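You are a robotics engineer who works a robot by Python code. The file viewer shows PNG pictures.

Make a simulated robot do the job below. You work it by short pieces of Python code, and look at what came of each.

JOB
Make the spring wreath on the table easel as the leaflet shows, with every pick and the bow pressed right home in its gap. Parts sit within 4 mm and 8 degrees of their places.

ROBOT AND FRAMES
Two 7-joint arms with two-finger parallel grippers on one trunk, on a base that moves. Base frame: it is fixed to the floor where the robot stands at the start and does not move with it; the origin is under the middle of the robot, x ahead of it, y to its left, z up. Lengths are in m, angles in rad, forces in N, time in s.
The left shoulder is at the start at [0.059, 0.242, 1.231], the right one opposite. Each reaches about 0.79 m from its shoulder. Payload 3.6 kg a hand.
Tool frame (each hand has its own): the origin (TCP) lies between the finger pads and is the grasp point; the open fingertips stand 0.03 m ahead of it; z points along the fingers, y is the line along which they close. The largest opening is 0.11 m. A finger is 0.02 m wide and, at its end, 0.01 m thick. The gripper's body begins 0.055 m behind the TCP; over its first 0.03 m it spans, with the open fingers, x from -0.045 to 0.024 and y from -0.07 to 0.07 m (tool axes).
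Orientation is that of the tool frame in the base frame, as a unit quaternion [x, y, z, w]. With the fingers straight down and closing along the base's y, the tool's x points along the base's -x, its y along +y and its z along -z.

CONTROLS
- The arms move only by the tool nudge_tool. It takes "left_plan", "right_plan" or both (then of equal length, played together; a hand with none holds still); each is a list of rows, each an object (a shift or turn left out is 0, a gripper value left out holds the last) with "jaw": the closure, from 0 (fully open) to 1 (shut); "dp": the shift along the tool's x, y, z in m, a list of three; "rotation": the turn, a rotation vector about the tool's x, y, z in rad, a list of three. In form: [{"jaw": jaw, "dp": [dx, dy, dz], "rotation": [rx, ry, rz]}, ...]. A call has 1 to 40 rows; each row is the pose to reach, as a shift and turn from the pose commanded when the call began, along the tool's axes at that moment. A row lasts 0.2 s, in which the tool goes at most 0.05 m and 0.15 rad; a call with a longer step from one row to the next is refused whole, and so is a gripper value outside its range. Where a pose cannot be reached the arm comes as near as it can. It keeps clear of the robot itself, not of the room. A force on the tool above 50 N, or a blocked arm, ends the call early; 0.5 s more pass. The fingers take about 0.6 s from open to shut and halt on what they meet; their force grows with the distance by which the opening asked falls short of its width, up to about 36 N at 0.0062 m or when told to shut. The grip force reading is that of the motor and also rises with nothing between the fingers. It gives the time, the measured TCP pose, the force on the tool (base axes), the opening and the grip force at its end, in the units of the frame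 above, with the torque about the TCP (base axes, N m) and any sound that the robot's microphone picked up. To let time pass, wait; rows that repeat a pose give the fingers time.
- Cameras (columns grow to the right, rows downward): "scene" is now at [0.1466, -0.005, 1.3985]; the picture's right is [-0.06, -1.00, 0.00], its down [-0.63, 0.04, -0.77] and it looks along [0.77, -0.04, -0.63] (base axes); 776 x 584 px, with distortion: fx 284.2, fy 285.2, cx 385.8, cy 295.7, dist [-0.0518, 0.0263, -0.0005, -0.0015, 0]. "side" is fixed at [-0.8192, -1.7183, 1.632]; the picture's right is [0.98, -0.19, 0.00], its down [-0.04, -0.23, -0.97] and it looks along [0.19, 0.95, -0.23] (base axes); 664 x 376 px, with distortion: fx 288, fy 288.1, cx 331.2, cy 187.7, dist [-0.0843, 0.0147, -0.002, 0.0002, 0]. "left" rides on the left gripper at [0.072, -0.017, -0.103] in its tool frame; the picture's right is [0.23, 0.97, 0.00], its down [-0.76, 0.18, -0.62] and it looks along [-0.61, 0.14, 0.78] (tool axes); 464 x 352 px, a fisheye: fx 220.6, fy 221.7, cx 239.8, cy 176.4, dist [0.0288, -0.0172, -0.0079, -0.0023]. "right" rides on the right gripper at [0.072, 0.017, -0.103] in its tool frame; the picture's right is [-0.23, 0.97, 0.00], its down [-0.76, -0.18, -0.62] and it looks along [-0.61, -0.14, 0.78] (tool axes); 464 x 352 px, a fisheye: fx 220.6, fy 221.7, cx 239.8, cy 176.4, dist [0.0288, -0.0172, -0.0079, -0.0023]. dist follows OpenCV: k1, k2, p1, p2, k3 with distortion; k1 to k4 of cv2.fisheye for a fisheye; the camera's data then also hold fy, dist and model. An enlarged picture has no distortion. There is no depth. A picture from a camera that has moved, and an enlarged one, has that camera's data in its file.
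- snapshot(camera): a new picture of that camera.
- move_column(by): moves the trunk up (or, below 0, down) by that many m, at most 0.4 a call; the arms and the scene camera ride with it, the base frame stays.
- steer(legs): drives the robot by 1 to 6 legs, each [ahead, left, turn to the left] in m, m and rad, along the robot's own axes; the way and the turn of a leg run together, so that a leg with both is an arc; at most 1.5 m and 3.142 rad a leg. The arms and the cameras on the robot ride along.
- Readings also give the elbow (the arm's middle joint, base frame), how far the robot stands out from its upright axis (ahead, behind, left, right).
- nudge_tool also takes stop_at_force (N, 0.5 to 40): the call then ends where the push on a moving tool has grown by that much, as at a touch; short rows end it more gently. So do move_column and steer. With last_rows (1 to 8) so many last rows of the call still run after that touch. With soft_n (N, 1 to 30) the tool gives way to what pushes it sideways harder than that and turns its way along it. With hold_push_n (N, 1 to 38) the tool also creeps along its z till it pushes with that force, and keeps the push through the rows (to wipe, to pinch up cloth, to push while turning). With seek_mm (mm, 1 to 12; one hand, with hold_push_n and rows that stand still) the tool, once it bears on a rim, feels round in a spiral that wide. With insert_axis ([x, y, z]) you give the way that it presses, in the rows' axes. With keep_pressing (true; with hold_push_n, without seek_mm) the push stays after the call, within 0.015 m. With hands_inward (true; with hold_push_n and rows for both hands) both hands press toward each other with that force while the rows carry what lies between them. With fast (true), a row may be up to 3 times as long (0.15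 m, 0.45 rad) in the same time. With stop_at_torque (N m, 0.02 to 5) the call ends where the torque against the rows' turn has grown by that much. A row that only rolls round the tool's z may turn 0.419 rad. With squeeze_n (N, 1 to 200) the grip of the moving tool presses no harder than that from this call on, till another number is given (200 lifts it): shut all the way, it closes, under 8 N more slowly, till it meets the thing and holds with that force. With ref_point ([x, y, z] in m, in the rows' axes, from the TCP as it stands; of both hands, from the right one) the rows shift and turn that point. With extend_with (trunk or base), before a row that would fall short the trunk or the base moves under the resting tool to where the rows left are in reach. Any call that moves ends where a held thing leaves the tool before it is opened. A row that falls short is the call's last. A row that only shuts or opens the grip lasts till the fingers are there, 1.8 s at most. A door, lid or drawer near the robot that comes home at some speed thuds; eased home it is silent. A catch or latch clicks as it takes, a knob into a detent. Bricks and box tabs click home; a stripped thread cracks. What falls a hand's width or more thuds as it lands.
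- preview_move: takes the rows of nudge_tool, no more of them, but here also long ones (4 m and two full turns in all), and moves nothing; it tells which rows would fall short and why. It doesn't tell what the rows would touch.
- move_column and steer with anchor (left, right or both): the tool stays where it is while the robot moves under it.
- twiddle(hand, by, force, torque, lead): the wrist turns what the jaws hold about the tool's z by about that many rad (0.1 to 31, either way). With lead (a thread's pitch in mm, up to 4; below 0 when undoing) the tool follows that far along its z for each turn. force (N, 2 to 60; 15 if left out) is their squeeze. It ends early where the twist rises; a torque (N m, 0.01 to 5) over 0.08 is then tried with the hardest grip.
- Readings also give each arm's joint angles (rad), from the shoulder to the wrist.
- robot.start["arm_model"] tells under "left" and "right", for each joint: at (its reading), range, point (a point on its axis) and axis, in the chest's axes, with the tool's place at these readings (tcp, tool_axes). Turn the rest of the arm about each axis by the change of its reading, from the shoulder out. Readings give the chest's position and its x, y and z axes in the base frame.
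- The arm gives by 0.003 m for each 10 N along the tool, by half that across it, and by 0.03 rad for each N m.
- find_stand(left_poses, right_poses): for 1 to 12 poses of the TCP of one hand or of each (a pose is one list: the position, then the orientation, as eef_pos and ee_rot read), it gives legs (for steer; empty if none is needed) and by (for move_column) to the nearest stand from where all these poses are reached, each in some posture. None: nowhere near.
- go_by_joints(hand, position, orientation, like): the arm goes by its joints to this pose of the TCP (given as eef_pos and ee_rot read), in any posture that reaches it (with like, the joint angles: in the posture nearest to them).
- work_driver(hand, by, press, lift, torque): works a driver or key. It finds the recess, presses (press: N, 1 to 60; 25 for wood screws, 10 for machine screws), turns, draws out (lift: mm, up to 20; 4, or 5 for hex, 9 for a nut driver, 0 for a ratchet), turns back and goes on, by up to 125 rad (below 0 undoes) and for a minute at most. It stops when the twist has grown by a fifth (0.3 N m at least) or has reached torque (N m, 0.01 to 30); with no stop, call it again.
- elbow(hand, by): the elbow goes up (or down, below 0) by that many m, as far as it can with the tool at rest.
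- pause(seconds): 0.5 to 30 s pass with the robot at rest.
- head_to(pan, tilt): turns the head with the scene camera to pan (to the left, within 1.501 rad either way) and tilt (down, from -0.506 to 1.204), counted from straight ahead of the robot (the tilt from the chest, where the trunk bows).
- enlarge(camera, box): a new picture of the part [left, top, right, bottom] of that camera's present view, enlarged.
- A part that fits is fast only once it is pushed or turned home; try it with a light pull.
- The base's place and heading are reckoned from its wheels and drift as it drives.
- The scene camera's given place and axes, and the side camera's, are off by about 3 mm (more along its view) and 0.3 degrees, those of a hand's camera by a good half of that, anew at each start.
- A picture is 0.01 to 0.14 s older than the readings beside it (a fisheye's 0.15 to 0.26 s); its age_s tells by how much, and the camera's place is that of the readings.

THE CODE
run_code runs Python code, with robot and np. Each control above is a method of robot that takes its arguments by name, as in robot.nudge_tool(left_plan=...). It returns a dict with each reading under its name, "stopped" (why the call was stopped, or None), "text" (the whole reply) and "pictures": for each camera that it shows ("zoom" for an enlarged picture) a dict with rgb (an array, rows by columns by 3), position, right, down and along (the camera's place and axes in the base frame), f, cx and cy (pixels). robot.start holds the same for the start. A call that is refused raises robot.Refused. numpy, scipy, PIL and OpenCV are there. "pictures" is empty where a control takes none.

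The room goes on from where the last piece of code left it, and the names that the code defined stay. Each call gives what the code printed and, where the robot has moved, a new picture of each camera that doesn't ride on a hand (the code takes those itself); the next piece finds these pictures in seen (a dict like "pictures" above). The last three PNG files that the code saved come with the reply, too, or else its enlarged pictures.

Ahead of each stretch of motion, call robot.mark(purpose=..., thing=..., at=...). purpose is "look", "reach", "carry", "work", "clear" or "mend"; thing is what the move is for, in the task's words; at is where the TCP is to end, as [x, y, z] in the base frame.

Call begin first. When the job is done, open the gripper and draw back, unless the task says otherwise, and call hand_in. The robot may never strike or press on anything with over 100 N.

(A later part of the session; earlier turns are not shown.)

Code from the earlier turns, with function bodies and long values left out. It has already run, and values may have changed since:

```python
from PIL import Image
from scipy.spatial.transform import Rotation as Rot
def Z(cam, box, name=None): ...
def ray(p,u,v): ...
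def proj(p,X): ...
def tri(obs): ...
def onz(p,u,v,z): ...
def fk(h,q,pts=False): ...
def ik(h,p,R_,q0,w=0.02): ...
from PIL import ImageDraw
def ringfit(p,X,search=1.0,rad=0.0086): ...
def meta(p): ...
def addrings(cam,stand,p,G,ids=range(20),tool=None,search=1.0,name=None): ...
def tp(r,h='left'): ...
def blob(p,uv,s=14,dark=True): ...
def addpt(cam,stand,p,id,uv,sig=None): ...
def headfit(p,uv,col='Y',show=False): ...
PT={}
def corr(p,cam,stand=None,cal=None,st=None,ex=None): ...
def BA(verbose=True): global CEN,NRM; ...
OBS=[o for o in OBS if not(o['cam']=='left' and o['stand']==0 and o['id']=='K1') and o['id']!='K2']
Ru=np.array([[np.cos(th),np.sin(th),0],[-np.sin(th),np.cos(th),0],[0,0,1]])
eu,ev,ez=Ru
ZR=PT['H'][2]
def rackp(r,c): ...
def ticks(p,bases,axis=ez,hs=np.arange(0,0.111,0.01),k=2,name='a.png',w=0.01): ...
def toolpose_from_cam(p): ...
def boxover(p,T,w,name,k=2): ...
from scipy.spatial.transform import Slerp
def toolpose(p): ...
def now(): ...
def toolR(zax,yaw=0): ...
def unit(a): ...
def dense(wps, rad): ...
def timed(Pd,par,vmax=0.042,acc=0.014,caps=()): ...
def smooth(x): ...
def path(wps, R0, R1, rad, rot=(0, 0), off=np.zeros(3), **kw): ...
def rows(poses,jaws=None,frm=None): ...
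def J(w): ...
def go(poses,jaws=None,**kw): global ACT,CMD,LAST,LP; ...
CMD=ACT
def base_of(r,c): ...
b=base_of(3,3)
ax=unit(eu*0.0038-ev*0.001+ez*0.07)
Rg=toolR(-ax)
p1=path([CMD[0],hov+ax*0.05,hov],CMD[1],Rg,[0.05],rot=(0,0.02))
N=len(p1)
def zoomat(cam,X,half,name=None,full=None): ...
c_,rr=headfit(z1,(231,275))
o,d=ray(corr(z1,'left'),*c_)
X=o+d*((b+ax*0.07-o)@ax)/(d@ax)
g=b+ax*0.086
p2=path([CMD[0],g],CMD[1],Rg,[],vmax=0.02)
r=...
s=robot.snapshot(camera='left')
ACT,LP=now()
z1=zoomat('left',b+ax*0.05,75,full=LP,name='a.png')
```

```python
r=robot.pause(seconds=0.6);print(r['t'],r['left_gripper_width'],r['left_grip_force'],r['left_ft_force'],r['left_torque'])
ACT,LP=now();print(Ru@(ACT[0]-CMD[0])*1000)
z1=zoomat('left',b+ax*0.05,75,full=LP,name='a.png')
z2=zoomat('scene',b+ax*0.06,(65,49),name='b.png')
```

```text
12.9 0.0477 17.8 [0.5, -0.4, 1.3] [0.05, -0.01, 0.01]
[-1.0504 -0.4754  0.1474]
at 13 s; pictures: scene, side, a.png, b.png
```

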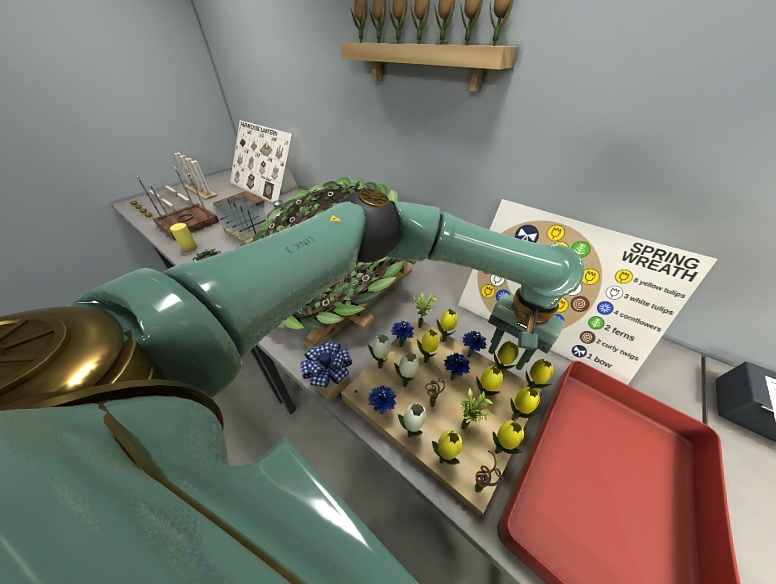

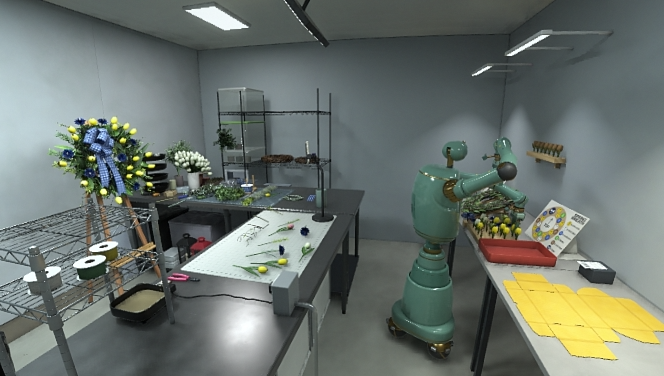

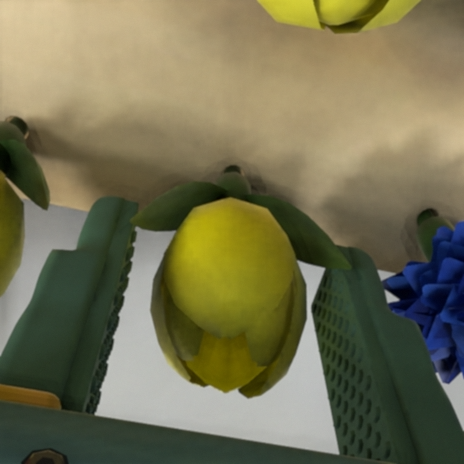

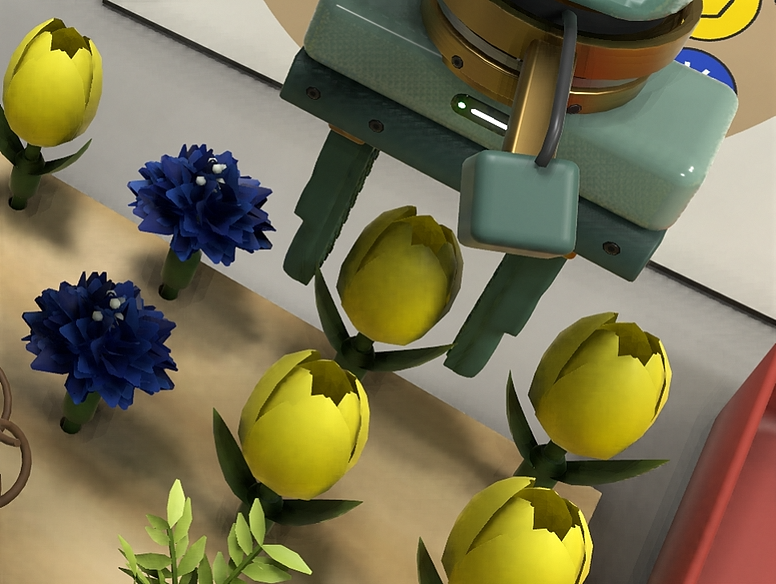

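```python
def intool(X,T=None):
    T=T or ACT;return T[1].T@(X-T[0])
z1c=corr(z1,'left');z2c=corr(z2,'scene')
for a_,b_ in[((350,268),(317,267)),((133,222),(455,345)),((228,297),(400,275))]:
    X,e=tri([(z1c,*a_),(z2c,*b_)]);print(intool(X)*1000,e)
z3=zoomat('left',b+ax*0.055,45,full=LP);boxover(corr(z3,'left'),ACT,0.0477,'a.png')
z4=zoomat('side',b+ax*0.06,(30,17));ticks(corr(z4,'side'),[b],axis=ax,name='b.png')
z5=zoomat('right',b+ax*0.06,35);ticks(corr(z5,'right'),[b],axis=ax,name='c.png');
```

```text
[11.8255 23.496  17.4382] [1.3, 1.3]
[  9.1976 -25.554   20.8088] [0.5, 0.5]
[-2.1079 -0.7943 16.0565] [0.0, 0.0]
at 13 s; pictures: a.png, b.png, c.png
```

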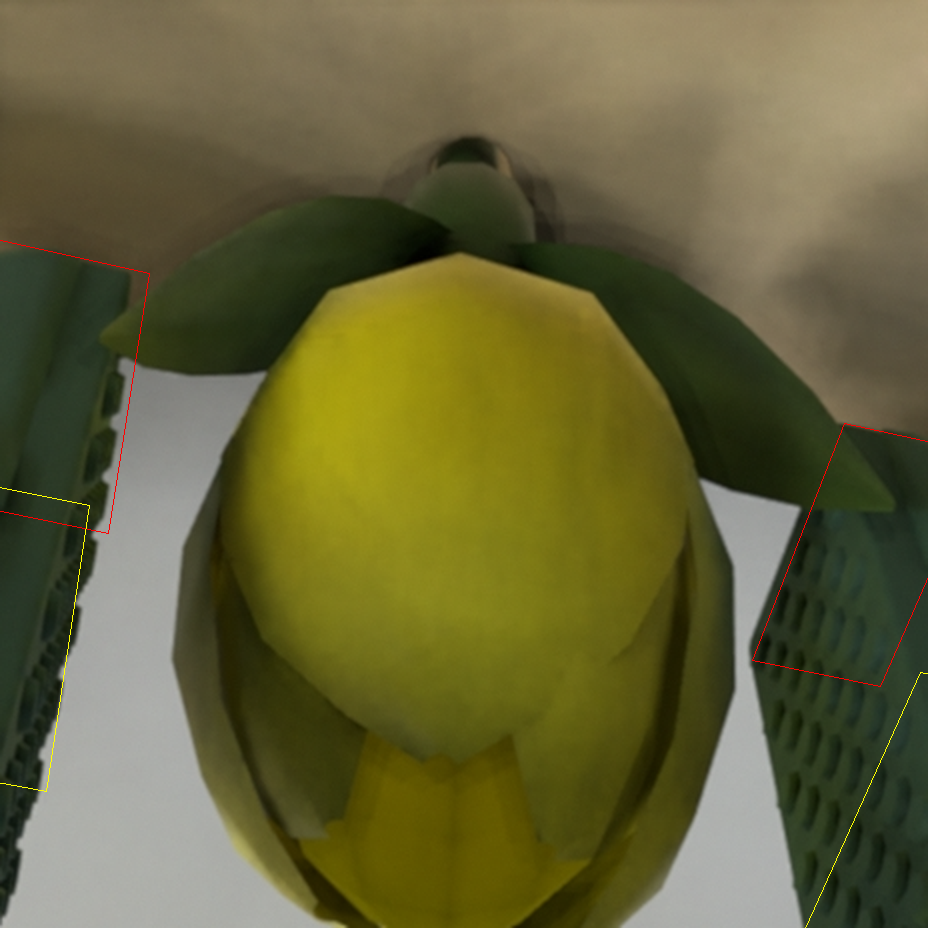

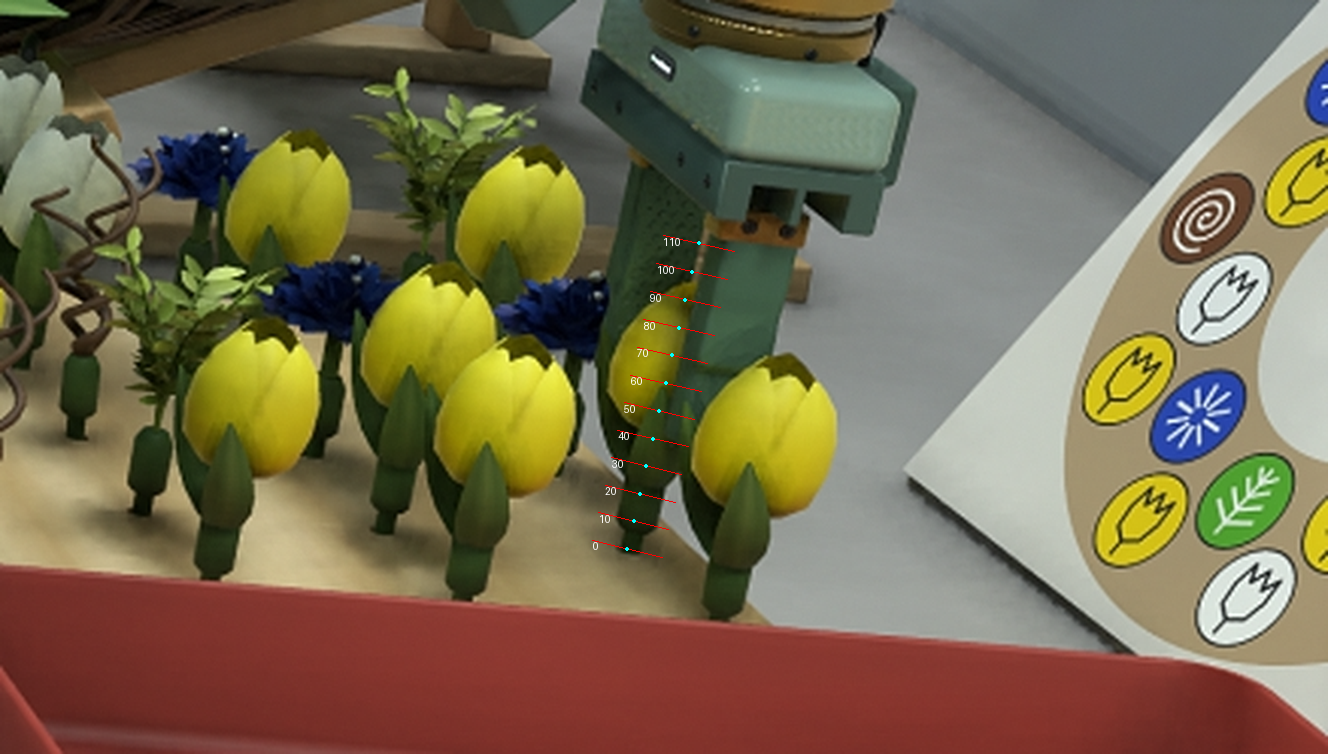

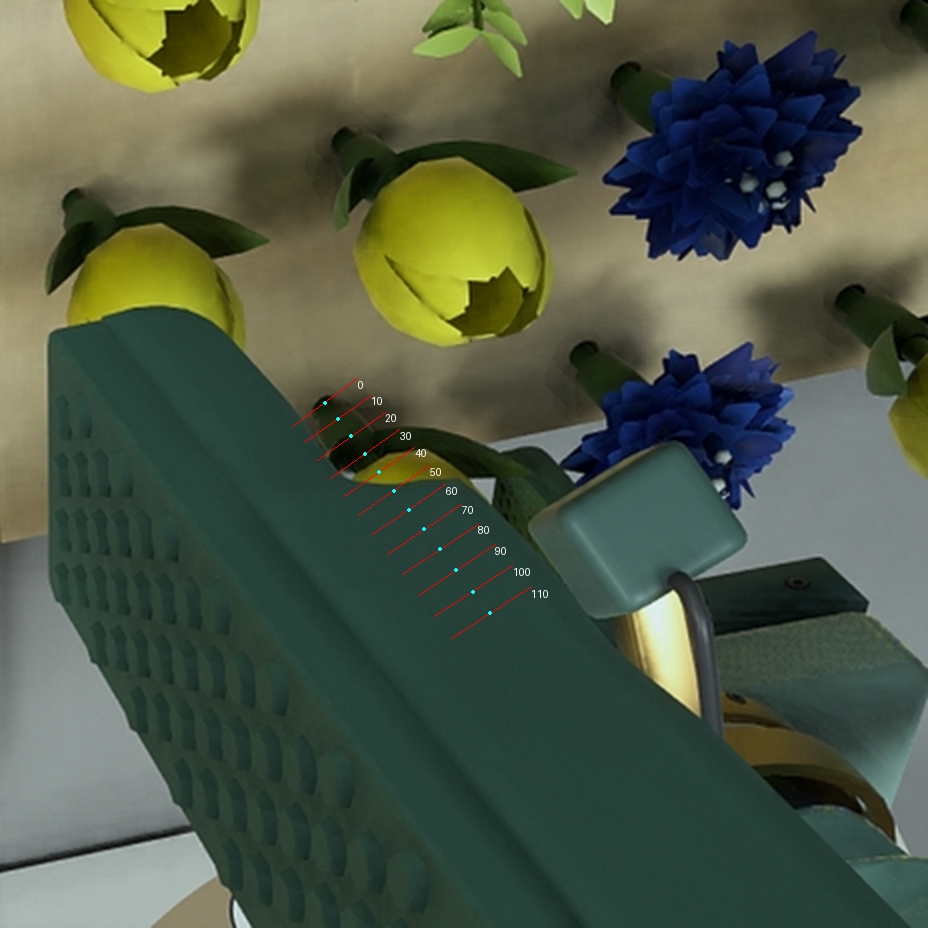

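```python
YAW=np.pi/2
ax=unit(eu*0.0042-ev*0.0012+ez*0.07);g=b+ax*0.084
robot.mark(purpose='mend',thing='yellow tulip',at=[float(x) for x in g])
p0,R0=CMD
ups=[0,0,.008,.018,.024,.024,.024,.024,.024,.018,.008,.002,0]
ang=[0,0,0,0.04,0.18,0.55,0.93,1.30,1.44,1.55,YAW,YAW,YAW]
Rg=toolR(-ax,YAW);ps=[]
for i,(u_,a_) in enumerate(zip(ups,ang)):
    if i<8: ps.append((p0-R0[:,2]*u_,R0@Rot.from_rotvec([0,0,a_]).as_matrix()))
    else:
        t=min(1,(i-7)/3);Ra=R0@Rot.from_rotvec([0,0,a_]).as_matrix();Rb=toolR(-ax,a_)
        ps.append(((p0-R0[:,2]*u_)*(1-t)+(g+ax*u_)*t,Slerp([0,1],Rot.from_matrix([Ra,Rb]))(t).as_matrix()))
r=go(ps,[J(0.057)]*len(ps))
z1=zoomat('left',b+ax*0.05,75,full=LP,name='a.png')
z2=zoomat('scene',b+ax*0.06,(65,49),name='b.png')
```

```text
t 15.8 rows 13 stopped None err [-1.6 -0.4  0.3] [3.8 4.4 0. ] F [0.7, 0.2, 0.5] w 0.0567 0.0 q [1.452, 0.246, -1.541, 1.182, 1.993, -1.834, -0.042] ["left joints allow a turn about the tool's z of: [2.967, -3.491]"]
at 16 s; pictures: scene, side, a.png, b.png
```

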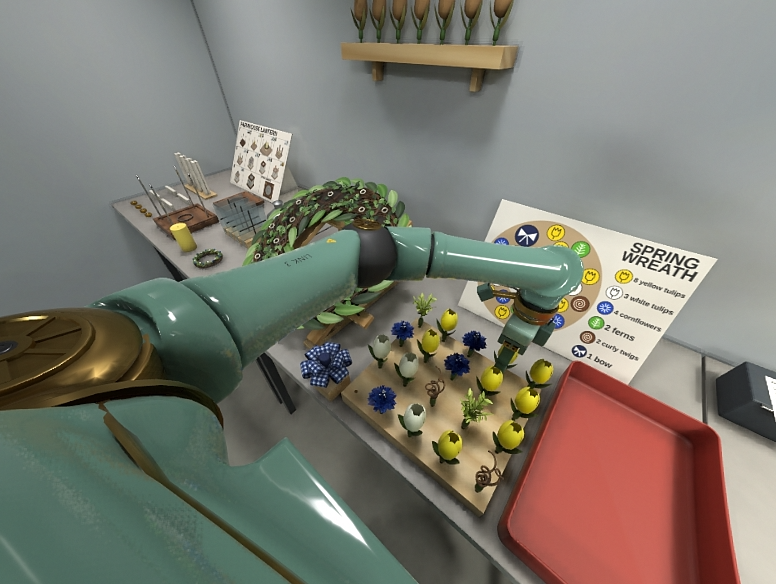

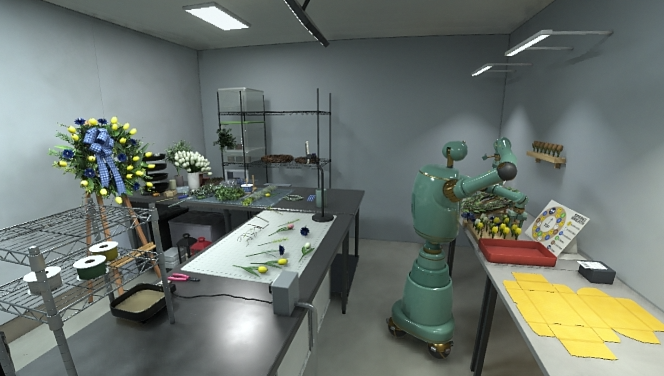

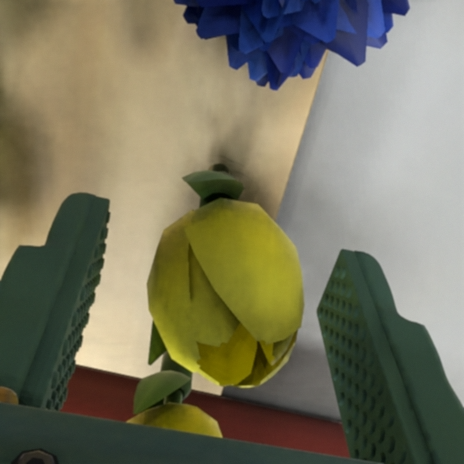

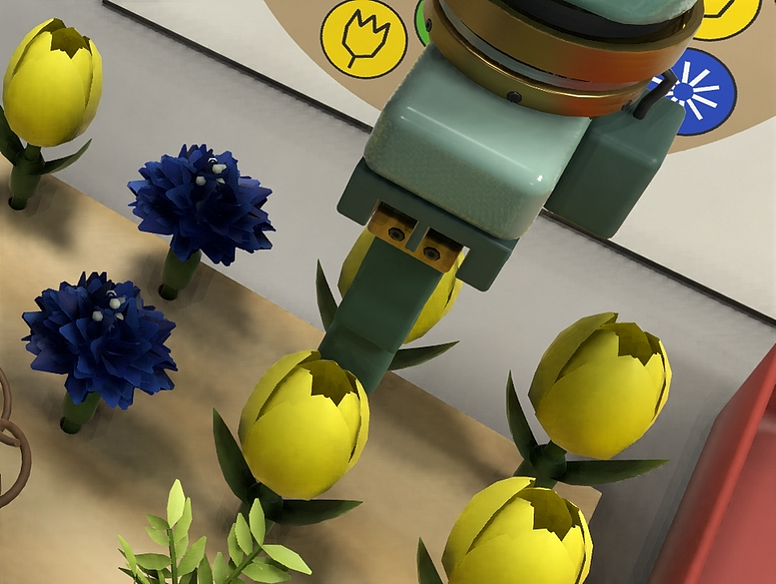

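```python
r=go([CMD,CMD],[1.0,1.0],squeeze_n=22);print(r['left_elbow'])
z1=zoomat('left',b+ax*0.05,75,full=LP,name='a.png')
c_,rr=headfit(z1,(226,295));o,d=ray(corr(z1,'left'),*c_);X=o+d*((b+ax*0.07-o)@ax)/(d@ax);print(intool(X)*1000)
```

```text
t 17.2 rows 2 stopped None err [-2.6 -0.6  1.1] [-0.4  1.3 -1.4] F [-0.9, 0.3, 1.7] w 0.0348 19.6 q [1.45, 0.251, -1.538, 1.189, 1.99, -1.829, -0.044] ["left joints allow a turn about the tool's z of: [2.967, -3.491]"]
[0.6719, 0.0504, 1.1597]
[-2.7508 -0.6457 14.9364]
at 17 s; pictures: scene, side, a.png
```

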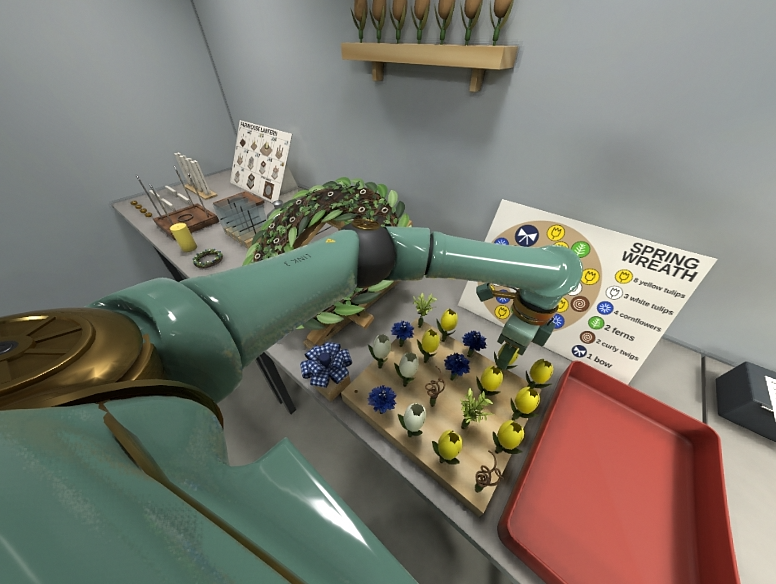

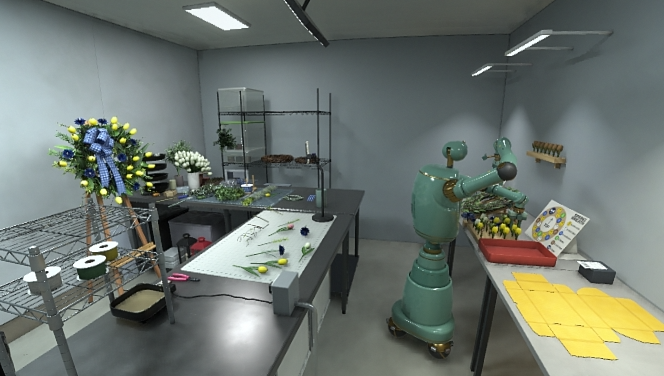

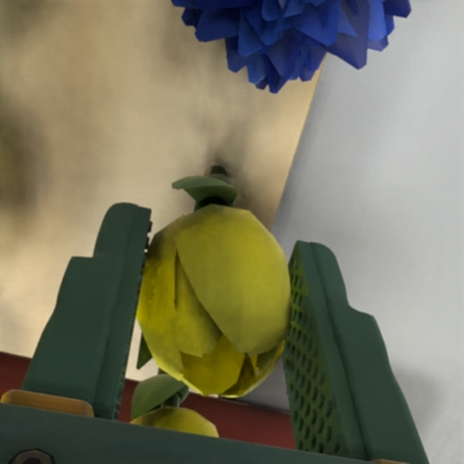

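```python
UPW=unit(ez-NRM*NRM[2]);placed={}
WC=lambda: (PT[7]+PT[17])/2+UPW*0.027
def plane_h(X): return (X-CEN)@NRM
def inplane(X): return X-NRM*plane_h(X)
def crowded(a,b_,tgt=None):
    a=inplane(a);b_=inplane(b_)
    for i in placed:
        if i==tgt: continue
        t=np.clip((PT[i]-a)@(b_-a)/((b_-a)@(b_-a)),0,1)
        if np.linalg.norm(a+t*(b_-a)-PT[i])<0.095: return True
    return False
def over(A1,i,hi=0.13,lo=0.07):
    # waypoints from A1 (above the rack) to above gap i, for the lowest point of hand or pick
    h=hi if crowded(A1,PT[i],i) else lo;B1=PT[i]+NRM*h;w=[A1]
    for t in np.linspace(0,1,101):
        M=A1+(B1-A1)*t
        if np.linalg.norm(inplane(M)-WC())<0.265: break
    need=h-plane_h(M)
    if need>0.005:
        M=M+ez*need/NRM[2]
        if np.linalg.norm((M-A1)[:2])<0.09: w=[np.r_[A1[:2],M[2]]]
        elif np.linalg.norm(M-B1)>0.08: w.append(M)
        else: w=[A1+ez*need]
    return w+[B1]
def carry(i,L,Rt,gap=0.014,top=0.135):
    off=np.array([0,0,L]);t0=CMD[0]+CMD[1]@off;A1=np.r_[t0[:2],ZR+top]
    w=[t0]+over(A1,i)+[PT[i]+NRM*gap]
    rad=[(0.09,0.08)]+[0.08]*(len(w)-4)+[(0.07,0.07)]
    return path(w,CMD[1],Rt,rad,rot=(0.11,0.07),off=off,caps=[(0,0.03,0.016),(-0.03,0,0.018)],vmax=0.040)
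Rw=toolR(-NRM,YAW);pc_=carry(2,0.116,Rw)
print(len(pc_));print(np.array([Ru@(p_+R_[:,2]*0.116) for p_,R_ in pc_]))
pv=robot.preview_move(left_plan=rows(pc_))['text'];print(pv)
if pv.startswith('every'):
    robot.mark(purpose='carry',thing='yellow tulip',at=[float(x) for x in PT[2]+NRM*0.077])
    r=go(pc_);print(r['left_elbow'])
    z1=zoomat('left',PT[2]+NRM*0.02,38,full=LP,name='a.png')
    z2=zoomat('scene',PT[2]+NRM*0.06,(65,49),name='b.png')
    z4=zoomat('side',PT[2]+NRM*0.06,(35,20),name='c.png')
```

```text
22
[[0.7643 0.1078 0.8278]
 [0.7643 0.1078 0.8434]
 [0.7643 0.1078 0.8615]
 [0.7643 0.1078 0.892 ]
 [0.7647 0.1108 0.9307]
 [0.7667 0.1239 0.9673]
 [0.7705 0.1492 0.9966]
 [0.7756 0.1831 1.015 ]
 [0.781  0.2194 1.0285]
 [0.7865 0.2557 1.042 ]
 [0.7919 0.292  1.0555]
 [0.7974 0.3285 1.0685]
 [0.803  0.3657 1.0792]
 [0.8087 0.4035 1.0871]
 [0.8144 0.4418 1.0924]
 [0.8202 0.4804 1.0952]
 [0.826  0.519  1.0978]
 [0.8333 0.5542 1.0956]
 [0.8425 0.5764 1.084 ]
 [0.8505 0.5851 1.0696]
 [0.8567 0.5873 1.0564]
 [0.859  0.5874 1.0512]]
every row is in reach
t 22.0 rows 22 stopped None err [-0.9 -0.7 -1.8] [ 1.7 -2.3 -1.1] F [0.2, -0.3, -0.5] w 0.0333 21.0 q [1.625, 1.073, -1.084, 1.023, 1.918, -1.82, -1.087] ["left joints allow a turn about the tool's z of: [1.92, -4.189]"]
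[0.6372, 0.2989, 1.2334]
at 22 s; pictures: scene, side, a.png, b.png, c.png
```

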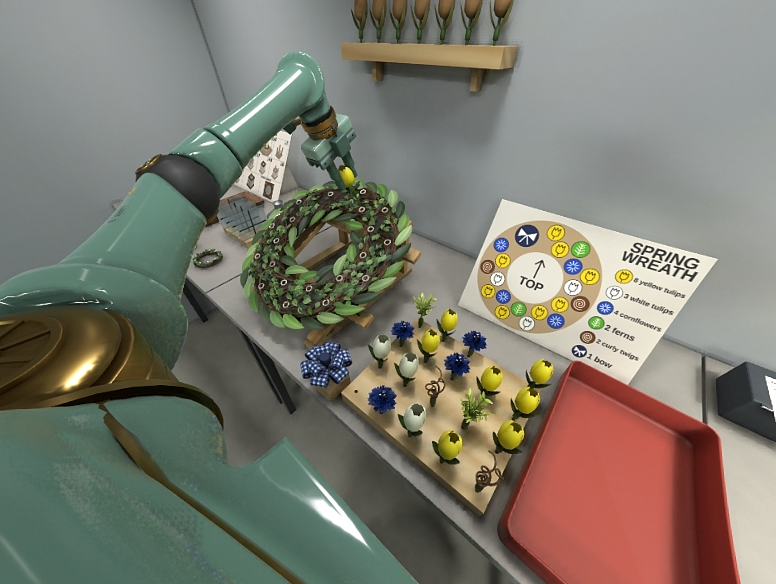

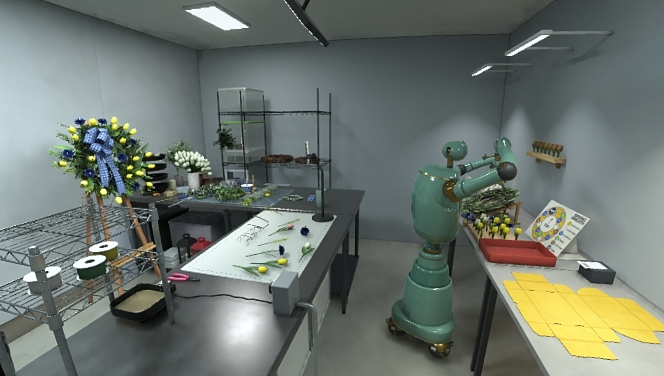

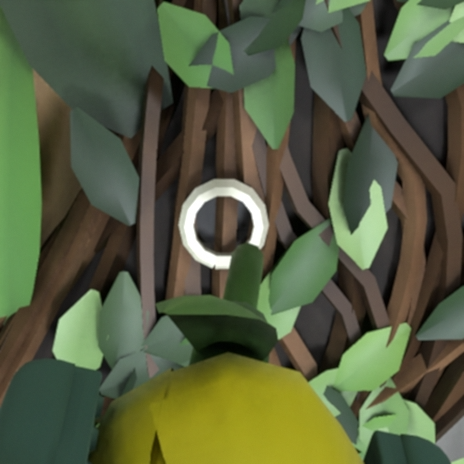

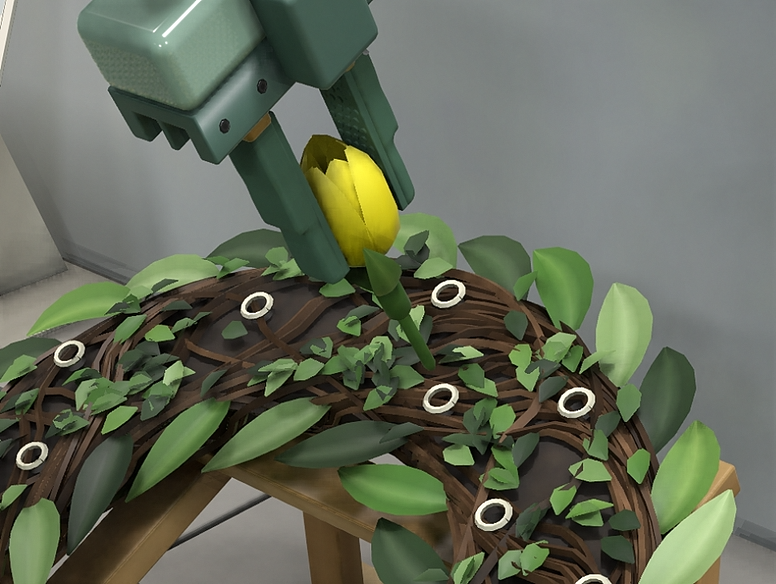

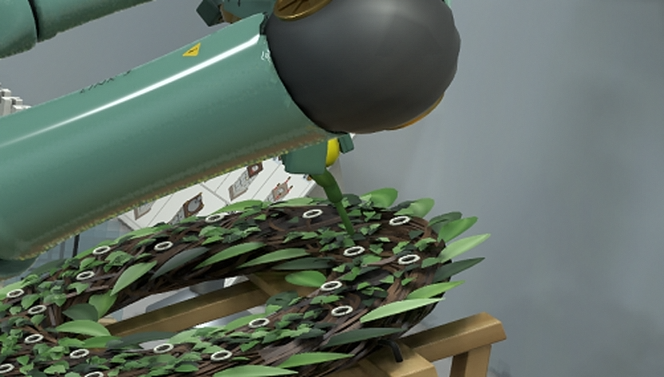

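```python
def GP(): return np.array([PT[i] for i in range(20)])
def ringobs(stand,cam,p,ids=range(20),search=0.5):
    pc=corr(p,cam,stand);got=[]
    for i in ids:
        f=ringfit(pc,PT[i],search)
        if f and f['q']>0.85 and f['d']<0.6*f['r']:
            OBS.append(dict(cam=cam,stand=stand,p=meta(p),id=i,uv=f['uv'],fit=f));got.append((i,np.round((f['uv']-proj(pc,PT[i])[0])/f['r']*8.3,1).tolist()))
    return got
zz=Z('left',[130,0,350,150],'c.png');print(ringobs(1,'left',zz,[i for i in range(20) if i!=2]))
print(ringobs(1,'left',z1,[2]));print(ringobs(1,'scene',z2))
zz2=Z('left',[20,0,200,170]);print(ringobs(1,'left',zz2));zz3=Z('left',[280,0,440,170]);print(ringobs(1,'left',zz3))
BA()
def gridcrop(p,X,half,size=700,step=10):
    uv=proj(p,X)[0];u0,v0=int(uv[0]-half),int(uv[1]-half);k=size/(2*half)
    im=Image.fromarray(p['rgb']).crop((u0,v0,u0+2*half,v0+2*half)).resize((size,size),Image.BICUBIC)
    im=im.point(lambda x:int(255*(x/255)**0.7));dr=ImageDraw.Draw(im)
    for u in range((u0//step+1)*step,u0+2*half,step):
        x=(u-u0+.5)*k;dr.line([x,0,x,8],fill='white')
        if u%(2*step)==0: dr.text((x-8,9),str(u),fill='white')
        for v in range((v0//step+1)*step,v0+2*half,step):
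            y=(v-v0+.5)*k;dr.point([(x,y),(x+1,y),(x,y+1),(x+1,y+1)],fill='white')
    for v in range((v0//step+1)*step,v0+2*half,step):
        y=(v-v0+.5)*k;dr.line([0,y,8,y],fill='white')
        if v%(2*step)==0: dr.text((10,y-5),str(v),fill='white')
    return im,(u0,v0,k)
a,ka=gridcrop(corr(z1,'left'),PT[2]+NRM*0.035,100);b_,kb=gridcrop(corr(z2,'scene'),PT[2]+NRM*0.035,80)
Image.fromarray(np.hstack([np.array(a),np.array(b_)])).save('a.png');print(ka,kb)
```

```text
[(0, [-1.4, 2.3]), (1, [-2.2, 1.5]), (6, [-0.2, 0.2]), (7, [-0.0, -0.0])]
[]
[(0, [0.1, 0.1]), (1, [0.2, 0.1]), (2, [0.1, 0.1]), (3, [0.2, 0.1]), (4, [0.1, 0.2])]
[(6, [-0.3, 0.2]), (8, [0.4, 0.4]), (9, [0.8, 0.4]), (10, [1.0, 0.8]), (12, [1.3, 1.2]), (14, [1.2, 1.7])]
[(0, [-1.5, 2.3]), (1, [-2.3, 1.5])]
scene [ 2.0203 -0.1379  3.5337 -4.4407  1.3667 -4.1744] sd [0.7 1.  1.1 0.9 0.9 1. ]
left [-0.976  -0.6501  0.9766  5.0496 -1.4361 -0.2489] sd [0.4 0.7 1.1 0.9 0.7 1. ]
right [-0.1342  0.2329 -2.145  -1.1216  0.1067 -2.9543] sd [0.9 1.  1.3 1.7 1.6 1.7]
side [-9.1529 -2.4495  2.6542 -2.791   5.2115  4.2914] sd [3.1 2.7 3.  1.1 1.3 1.2]
{0: array([ 0.0016,  0.0025, -0.0097])}
('scene', 0, (np.float64(0.1466), np.float64(-0.005), np.float64(1.3985))) 24 0.4 0.9
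('side', 0, (np.float64(-0.8192), np.float64(-1.7183), np.float64(1.632))) 11 0.39 1.1
('left', 0, (np.float64(0.3737), np.float64(0.0948), np.float64(1.3691))) 10 0.58 1.2
('scene', 1, (np.float64(0.3569), np.float64(-0.067), np.float64(1.3931))) 40 0.32 0.9
('left', 1, (np.float64(0.6015), np.float64(-0.1321), np.float64(1.3687))) 38 0.28 0.9
('right', 1, (np.float64(0.3747), np.float64(-0.2952), np.float64(1.4094))) 6 0.54 1.2
('right', 0, (np.float64(0.2344), np.float64(-0.1469), np.float64(1.4078))) 4 0.33 0.5
('left', 1, (np.float64(0.683), np.float64(-0.2056), np.float64(1.1132))) 1 0.31 0.4
('left', 1, (np.float64(0.9551), np.float64(0.2989), np.float64(1.2426))) 12 0.47 1.1
('scene', 1, (np.float64(0.3569), np.float64(-0.0668), np.float64(1.3931))) 5 0.29 0.6
n [-0.3713  0.1647  0.9138] 23.96856482359661 -23.920801091358573 pt sd [0.6016 0.6128 1.2068]
(125, 191, 3.5) (333, 261, 4.375)
at 22 s; pictures: c.png, a.png
```

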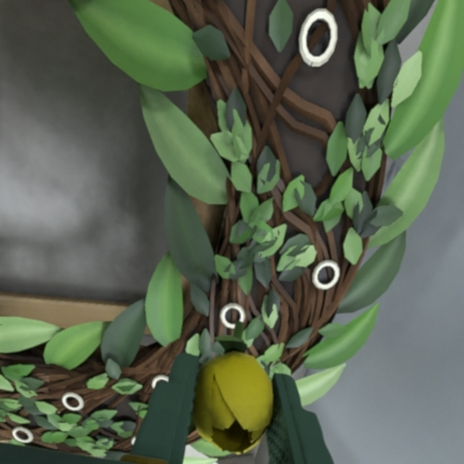

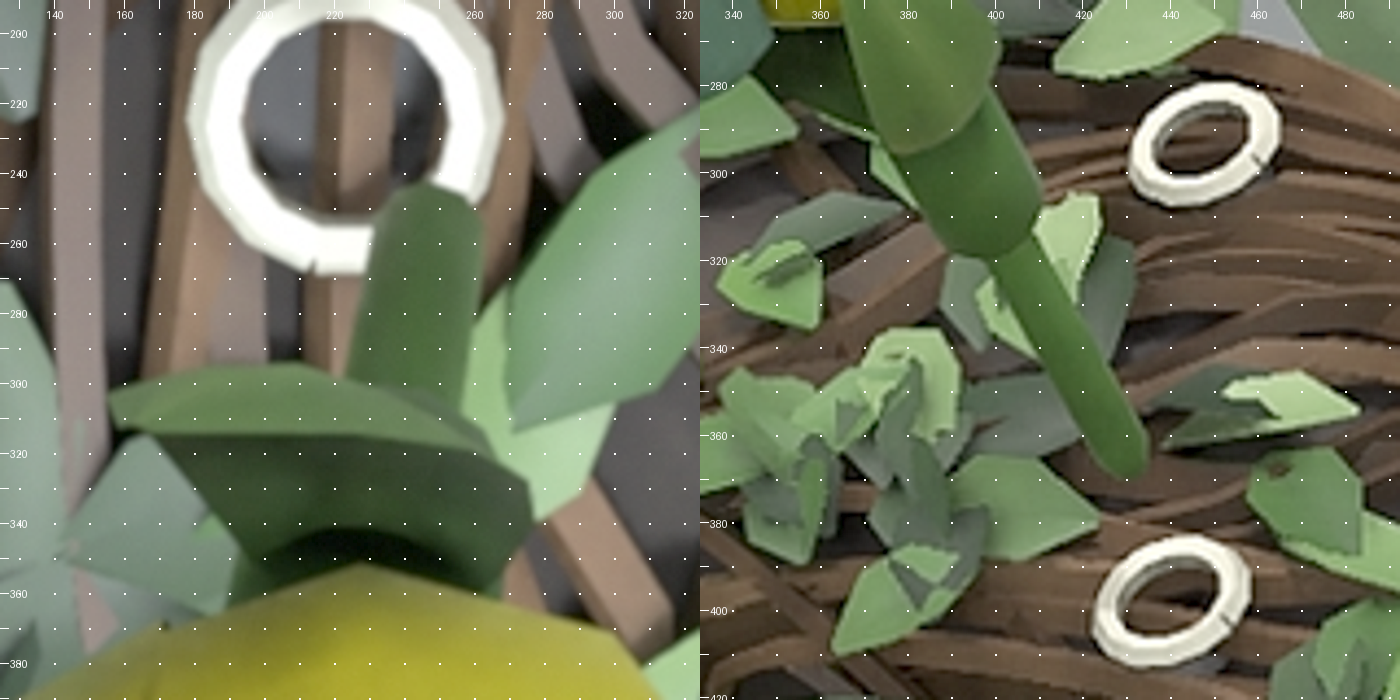

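```python
th=np.arctan2(-NRM[1],-NRM[0]);UPW=unit(ez-NRM*NRM[2])
z1c=corr(z1,'left');z2c=corr(z2,'scene')
tip,e=tri([(z1c,247.5,251),(z2c,430.8,366.5)]);print('tip',intool(tip)*1000,e,'rel ring',Rw.T@(tip-PT[2])*1000)
zh=Z('left',[175,105,305,235],'a.png');c1,rr=headfit(zh,(232,270));c2,_=headfit(z2,(350,200));print(c1,c2)
hd,e=tri([(corr(zh,'left'),*c1),(z2c,*c2)]);print('head',intool(hd)*1000,e,np.linalg.norm(hd-tip))
def plane(p,a,b_): return unit(np.cross(ray(p,*a)[1],ray(p,*b_)[1]))
n1=plane(z1c,(247.5,251),(240,300));n2=plane(z2c,(430.8,366.5),(393.5,299));d=unit(np.cross(n1,n2));d*=np.sign(d@ACT[1][:,2]);print(ACT[1].T@d,ACT[1].T@unit(tip-hd))
o,dd=ray(z2c,402,315);A_=np.stack([dd,d],1);s_=np.linalg.lstsq(A_,tip-o,rcond=None)[0];print('stem length',s_[1])
ticks(z2c,[tip],axis=unit(hd-tip),hs=np.arange(0,0.131,0.01),name='b.png');
```

```text
tip [  0.466    3.8094 113.8998] [0.2, 0.2] rel ring [  1.4294   3.7551 -15.9675]
[234.735  176.6603] [351.6201 197.8433]
head [-2.0954  0.5643 17.7402] [0.7, 0.7] 0.09624847345371686
[0.0058 0.0698 0.9975] [0.0266 0.0337 0.9991]
stem length 0.033185650359976615
at 22 s; pictures: a.png, b.png
```

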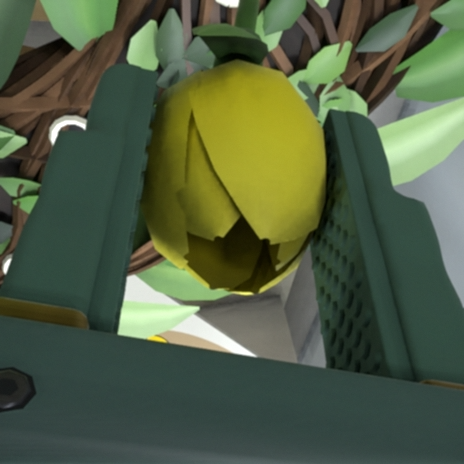

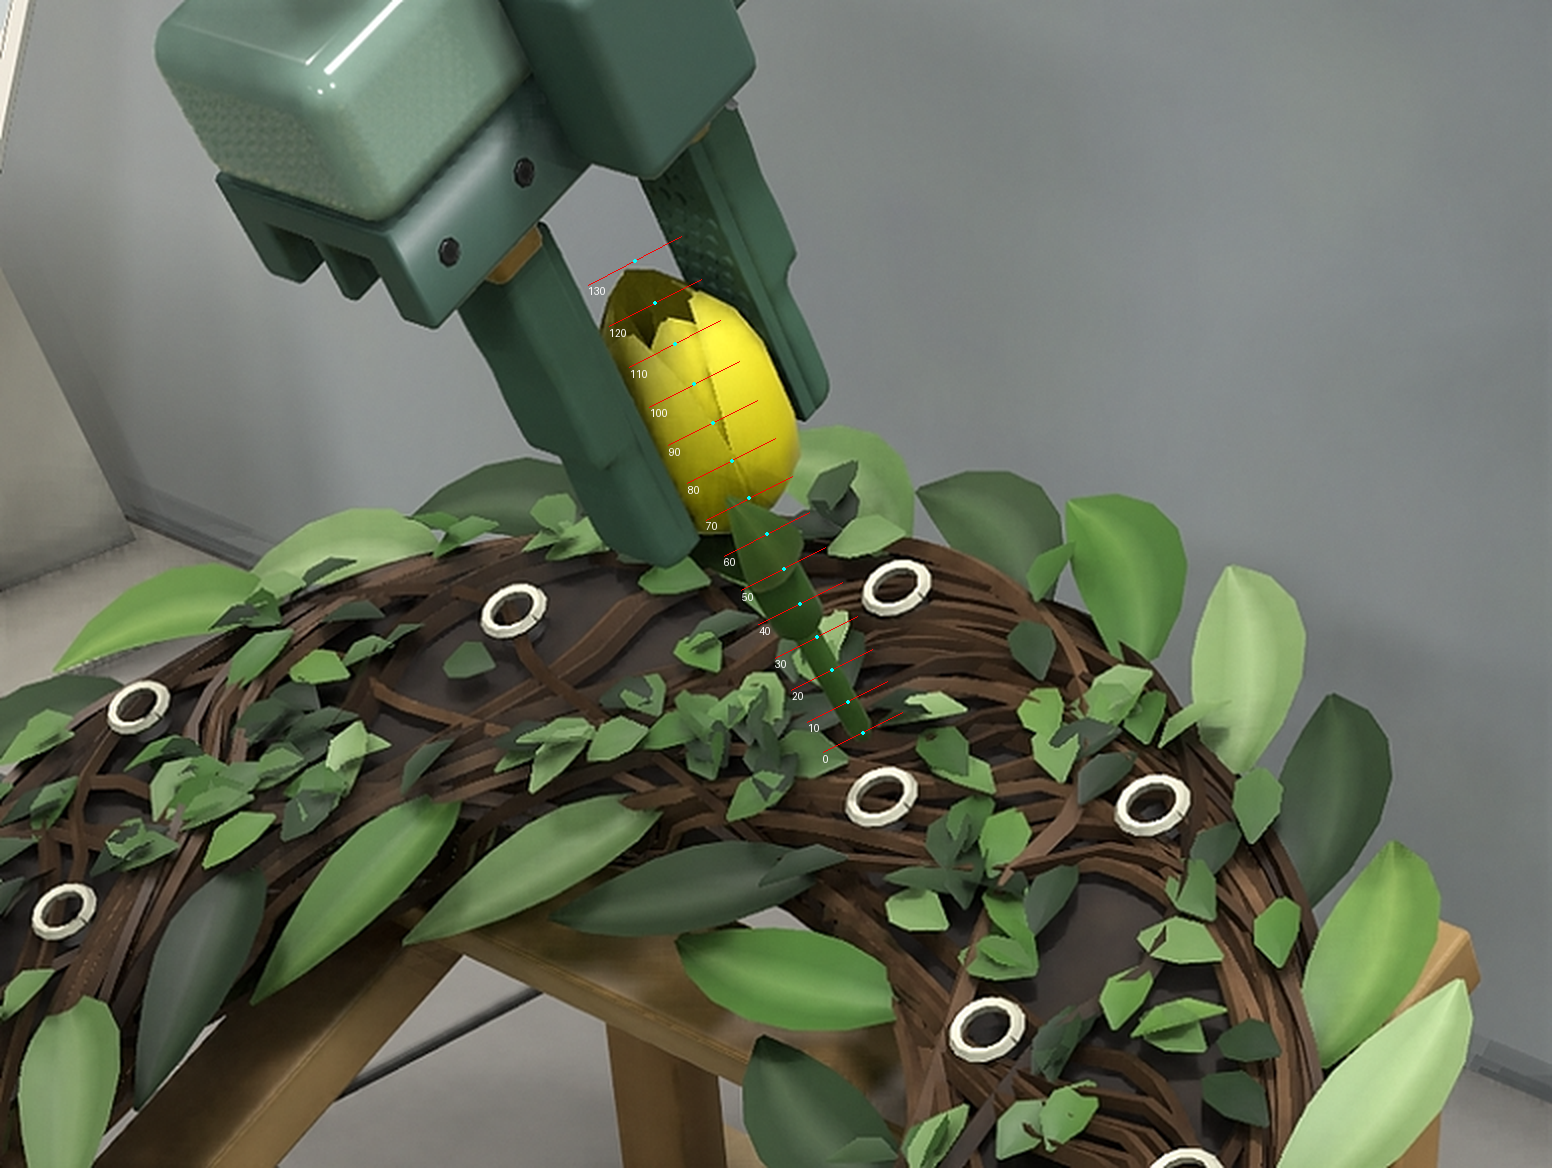

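```python
def minrot(a,b_):
    c=np.cross(a,b_);s=np.linalg.norm(c);return Rot.from_rotvec(c/max(s,1e-12)*np.arctan2(s,a@b_)).as_matrix()
def inspose(i,tt,dt,h,tgt=None):
    # commanded pose that puts the tip (tt, in the tool) h over ring i with the stem (dt) along the gap
    Ra=minrot(ACT0[1]@dt,-NRM)@ACT0[1];pa=(PT[i] if tgt is None else tgt)+NRM*h-Ra@tt
    return pa+(CMD0[0]-ACT0[0]),CMD0[1]@ACT0[1].T@Ra
def tipstate(i):
    X=ACT[0]+ACT[1]@TT;Rw_=toolR(-NRM,YAW);return np.round(Rw_.T@(X-PT[i])*1000,1)
TT=intool(tip);DT=unit([0.01,0.062,1]);ACT0,CMD0=ACT,CMD
h0=plane_h(tip)-plane_h(PT[2]);pa=inspose(2,TT,DT,0.007)
mid=((CMD[0]+pa[0])/2,Slerp([0,1],Rot.from_matrix([CMD[1],pa[1]]))(0.55).as_matrix())
ps=[mid,pa]+[inspose(2,TT,DT,h) for h in np.arange(0.003,-0.0421,-0.005)]
robot.mark(purpose='work',thing='yellow tulip',at=[float(x) for x in inspose(2,TT,DT,-0.035)[0]])
r=go(ps,stop_at_force=5);print(r['text']);print(tipstate(2))
z1=zoomat('left',PT[2]+NRM*0.02,38,full=LP,name='a.png')
z2=zoomat('scene',PT[2]+NRM*0.04,(65,49),name='b.png')
```

```text
t 24.5 rows 12 stopped stopped in row 10 (left hand): the force on the tool changed by as much as was asked; the commanded pose now lies on the row's line, as far along as the tool got err [-9.1 -0.2 17.1] [2.3 6.2 3.1] F [1.4, 0.4, -4.2] w 0.0332 19.9 q [1.616, 0.958, -1.117, 0.819, 1.895, -1.803, -1.178] ["left joints allow a turn about the tool's z of: [1.745, -4.189]", "stopped in row 10 (left hand): the force on the tool changed by as much as was asked; the commanded pose now lies on the row's line, as far along as the tool got"]
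t: 24.5
left_eef_pos: [0.9959, 0.2017, 1.1217]
left_ee_rot: [0.825, 0.538, 0.09, 0.148]
left_ft_force: [1.4, 0.4, -4.2]
left_torque: [0.07, 0.13, 0.06]
left_gripper_width: 0.0332
left_grip_force: 19.9
left_joint angles: [1.616, 0.958, -1.117, 0.819, 1.895, -1.803, -1.178]
left_elbow: [0.658, 0.2662, 1.2356]
right_eef_pos: [0.4335, -0.3412, 1.3054]
right_ee_rot: [0.211, 0.977, 0.0, -0.001]
right_ft_force: [0.5, -0.5, 0.1]
right_torque: [0.0, 0.01, -0.01]
right_gripper_width: 0.11
right_grip_force: 0.0
right_joint angles: [2.328, 0.733, -1.377, 2.019, -1.737, 2.398, -2.594]
right_elbow: [0.2792, -0.5635, 1.3904]
left joints allow a turn about the tool's z of: [1.745, -4.189]
trunk travel left (down, up): [-0.35, 0.413]
robot x, y, heading: [0.2191, -0.0606, -0.426]
stands out: [0.631, 0.304, 0.662, 0.495]
chest position: [0.2576, -0.0796, 1.2362]
chest axes: [[0.9056, -0.4105, -0.1072], [0.4128, 0.9108, -0.0003], [0.0978, -0.044, 0.9942]]
head pan, tilt: [0.7, 0.752]
stopped in row 10 (left hand): the force on the tool changed by as much as was asked; the commanded pose now lies on the row's line, as far along as the tool got
[ 0.7 -0.7 21.4]
at 25 s; pictures: scene, side, a.png, b.png
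```

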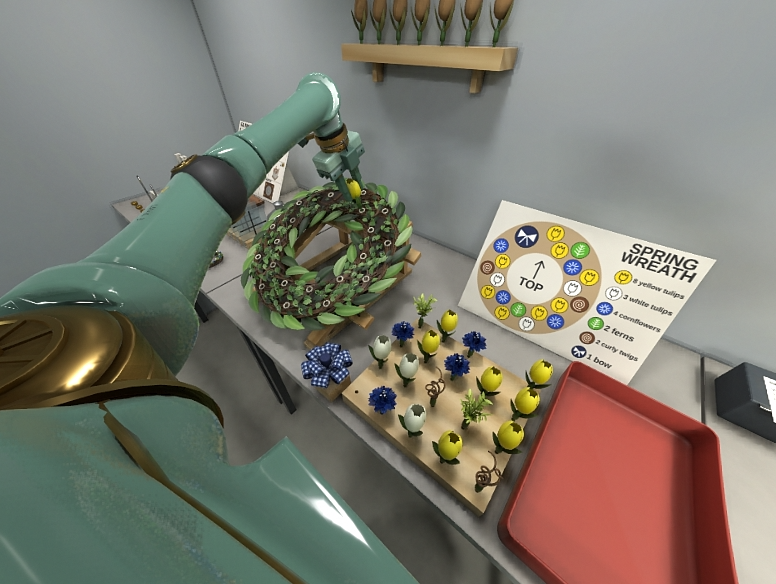

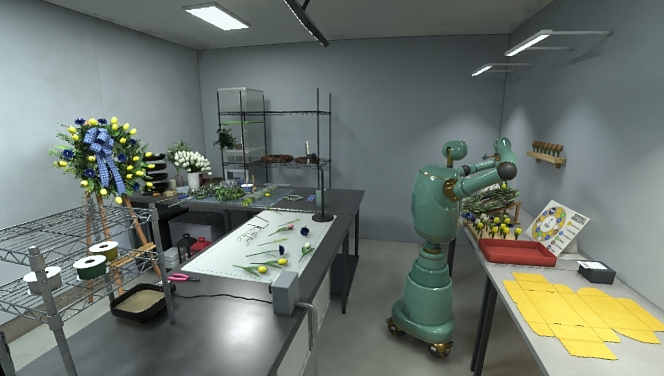

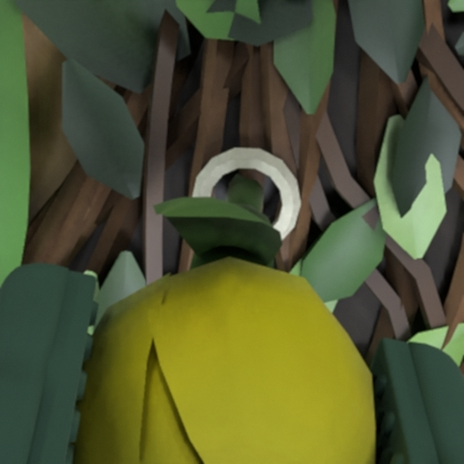

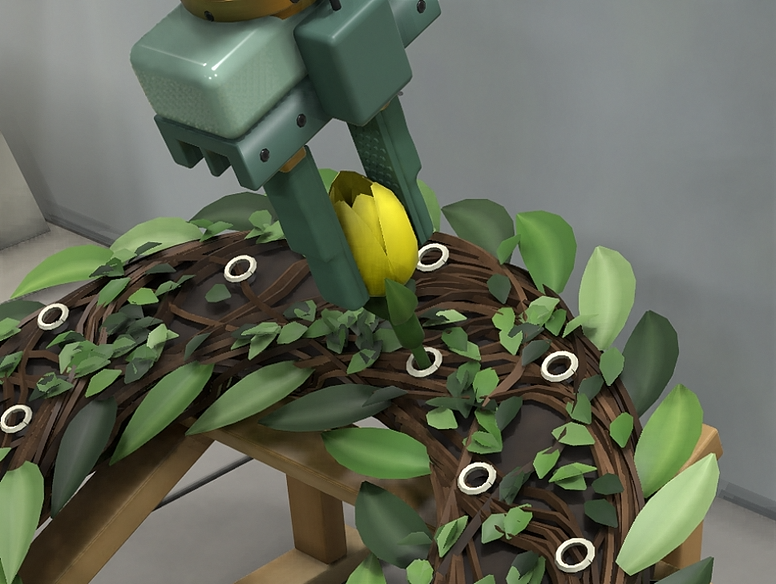

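```python
dep=tipstate(2)[2]/1000;CMD=inspose(2,TT,DT,-dep)
ps=[inspose(2,TT,DT,-h) for h in np.arange(dep+0.003,0.0461,0.003)]
r=go(ps,stop_at_force=18);print(r['left_ft_force'],r['left_torque'],tipstate(2))
z1=zoomat('left',PT[2]+NRM*0.02,38,full=LP,name='a.png')
z2=zoomat('scene',PT[2]+NRM*0.04,(65,49),name='b.png')
z4=zoomat('side',PT[2]+NRM*0.03,(35,20),name='c.png')
```

```text
t 26.4 rows 8 stopped None err [-4.3  0.4 10.2] [1.2 1.  1.5] F [-8.0, 3.8, 14.6] w 0.0332 20.7 q [1.6, 0.923, -1.108, 0.754, 1.871, -1.763, -1.23] ["left joints allow a turn about the tool's z of: [1.745, -4.189]", 'heard: snap']
[-8.0, 3.8, 14.6] [0.12, 0.26, -0.04] [ 1.2  1.4 33. ]
at 26 s; pictures: scene, side, a.png, b.png, c.png
```

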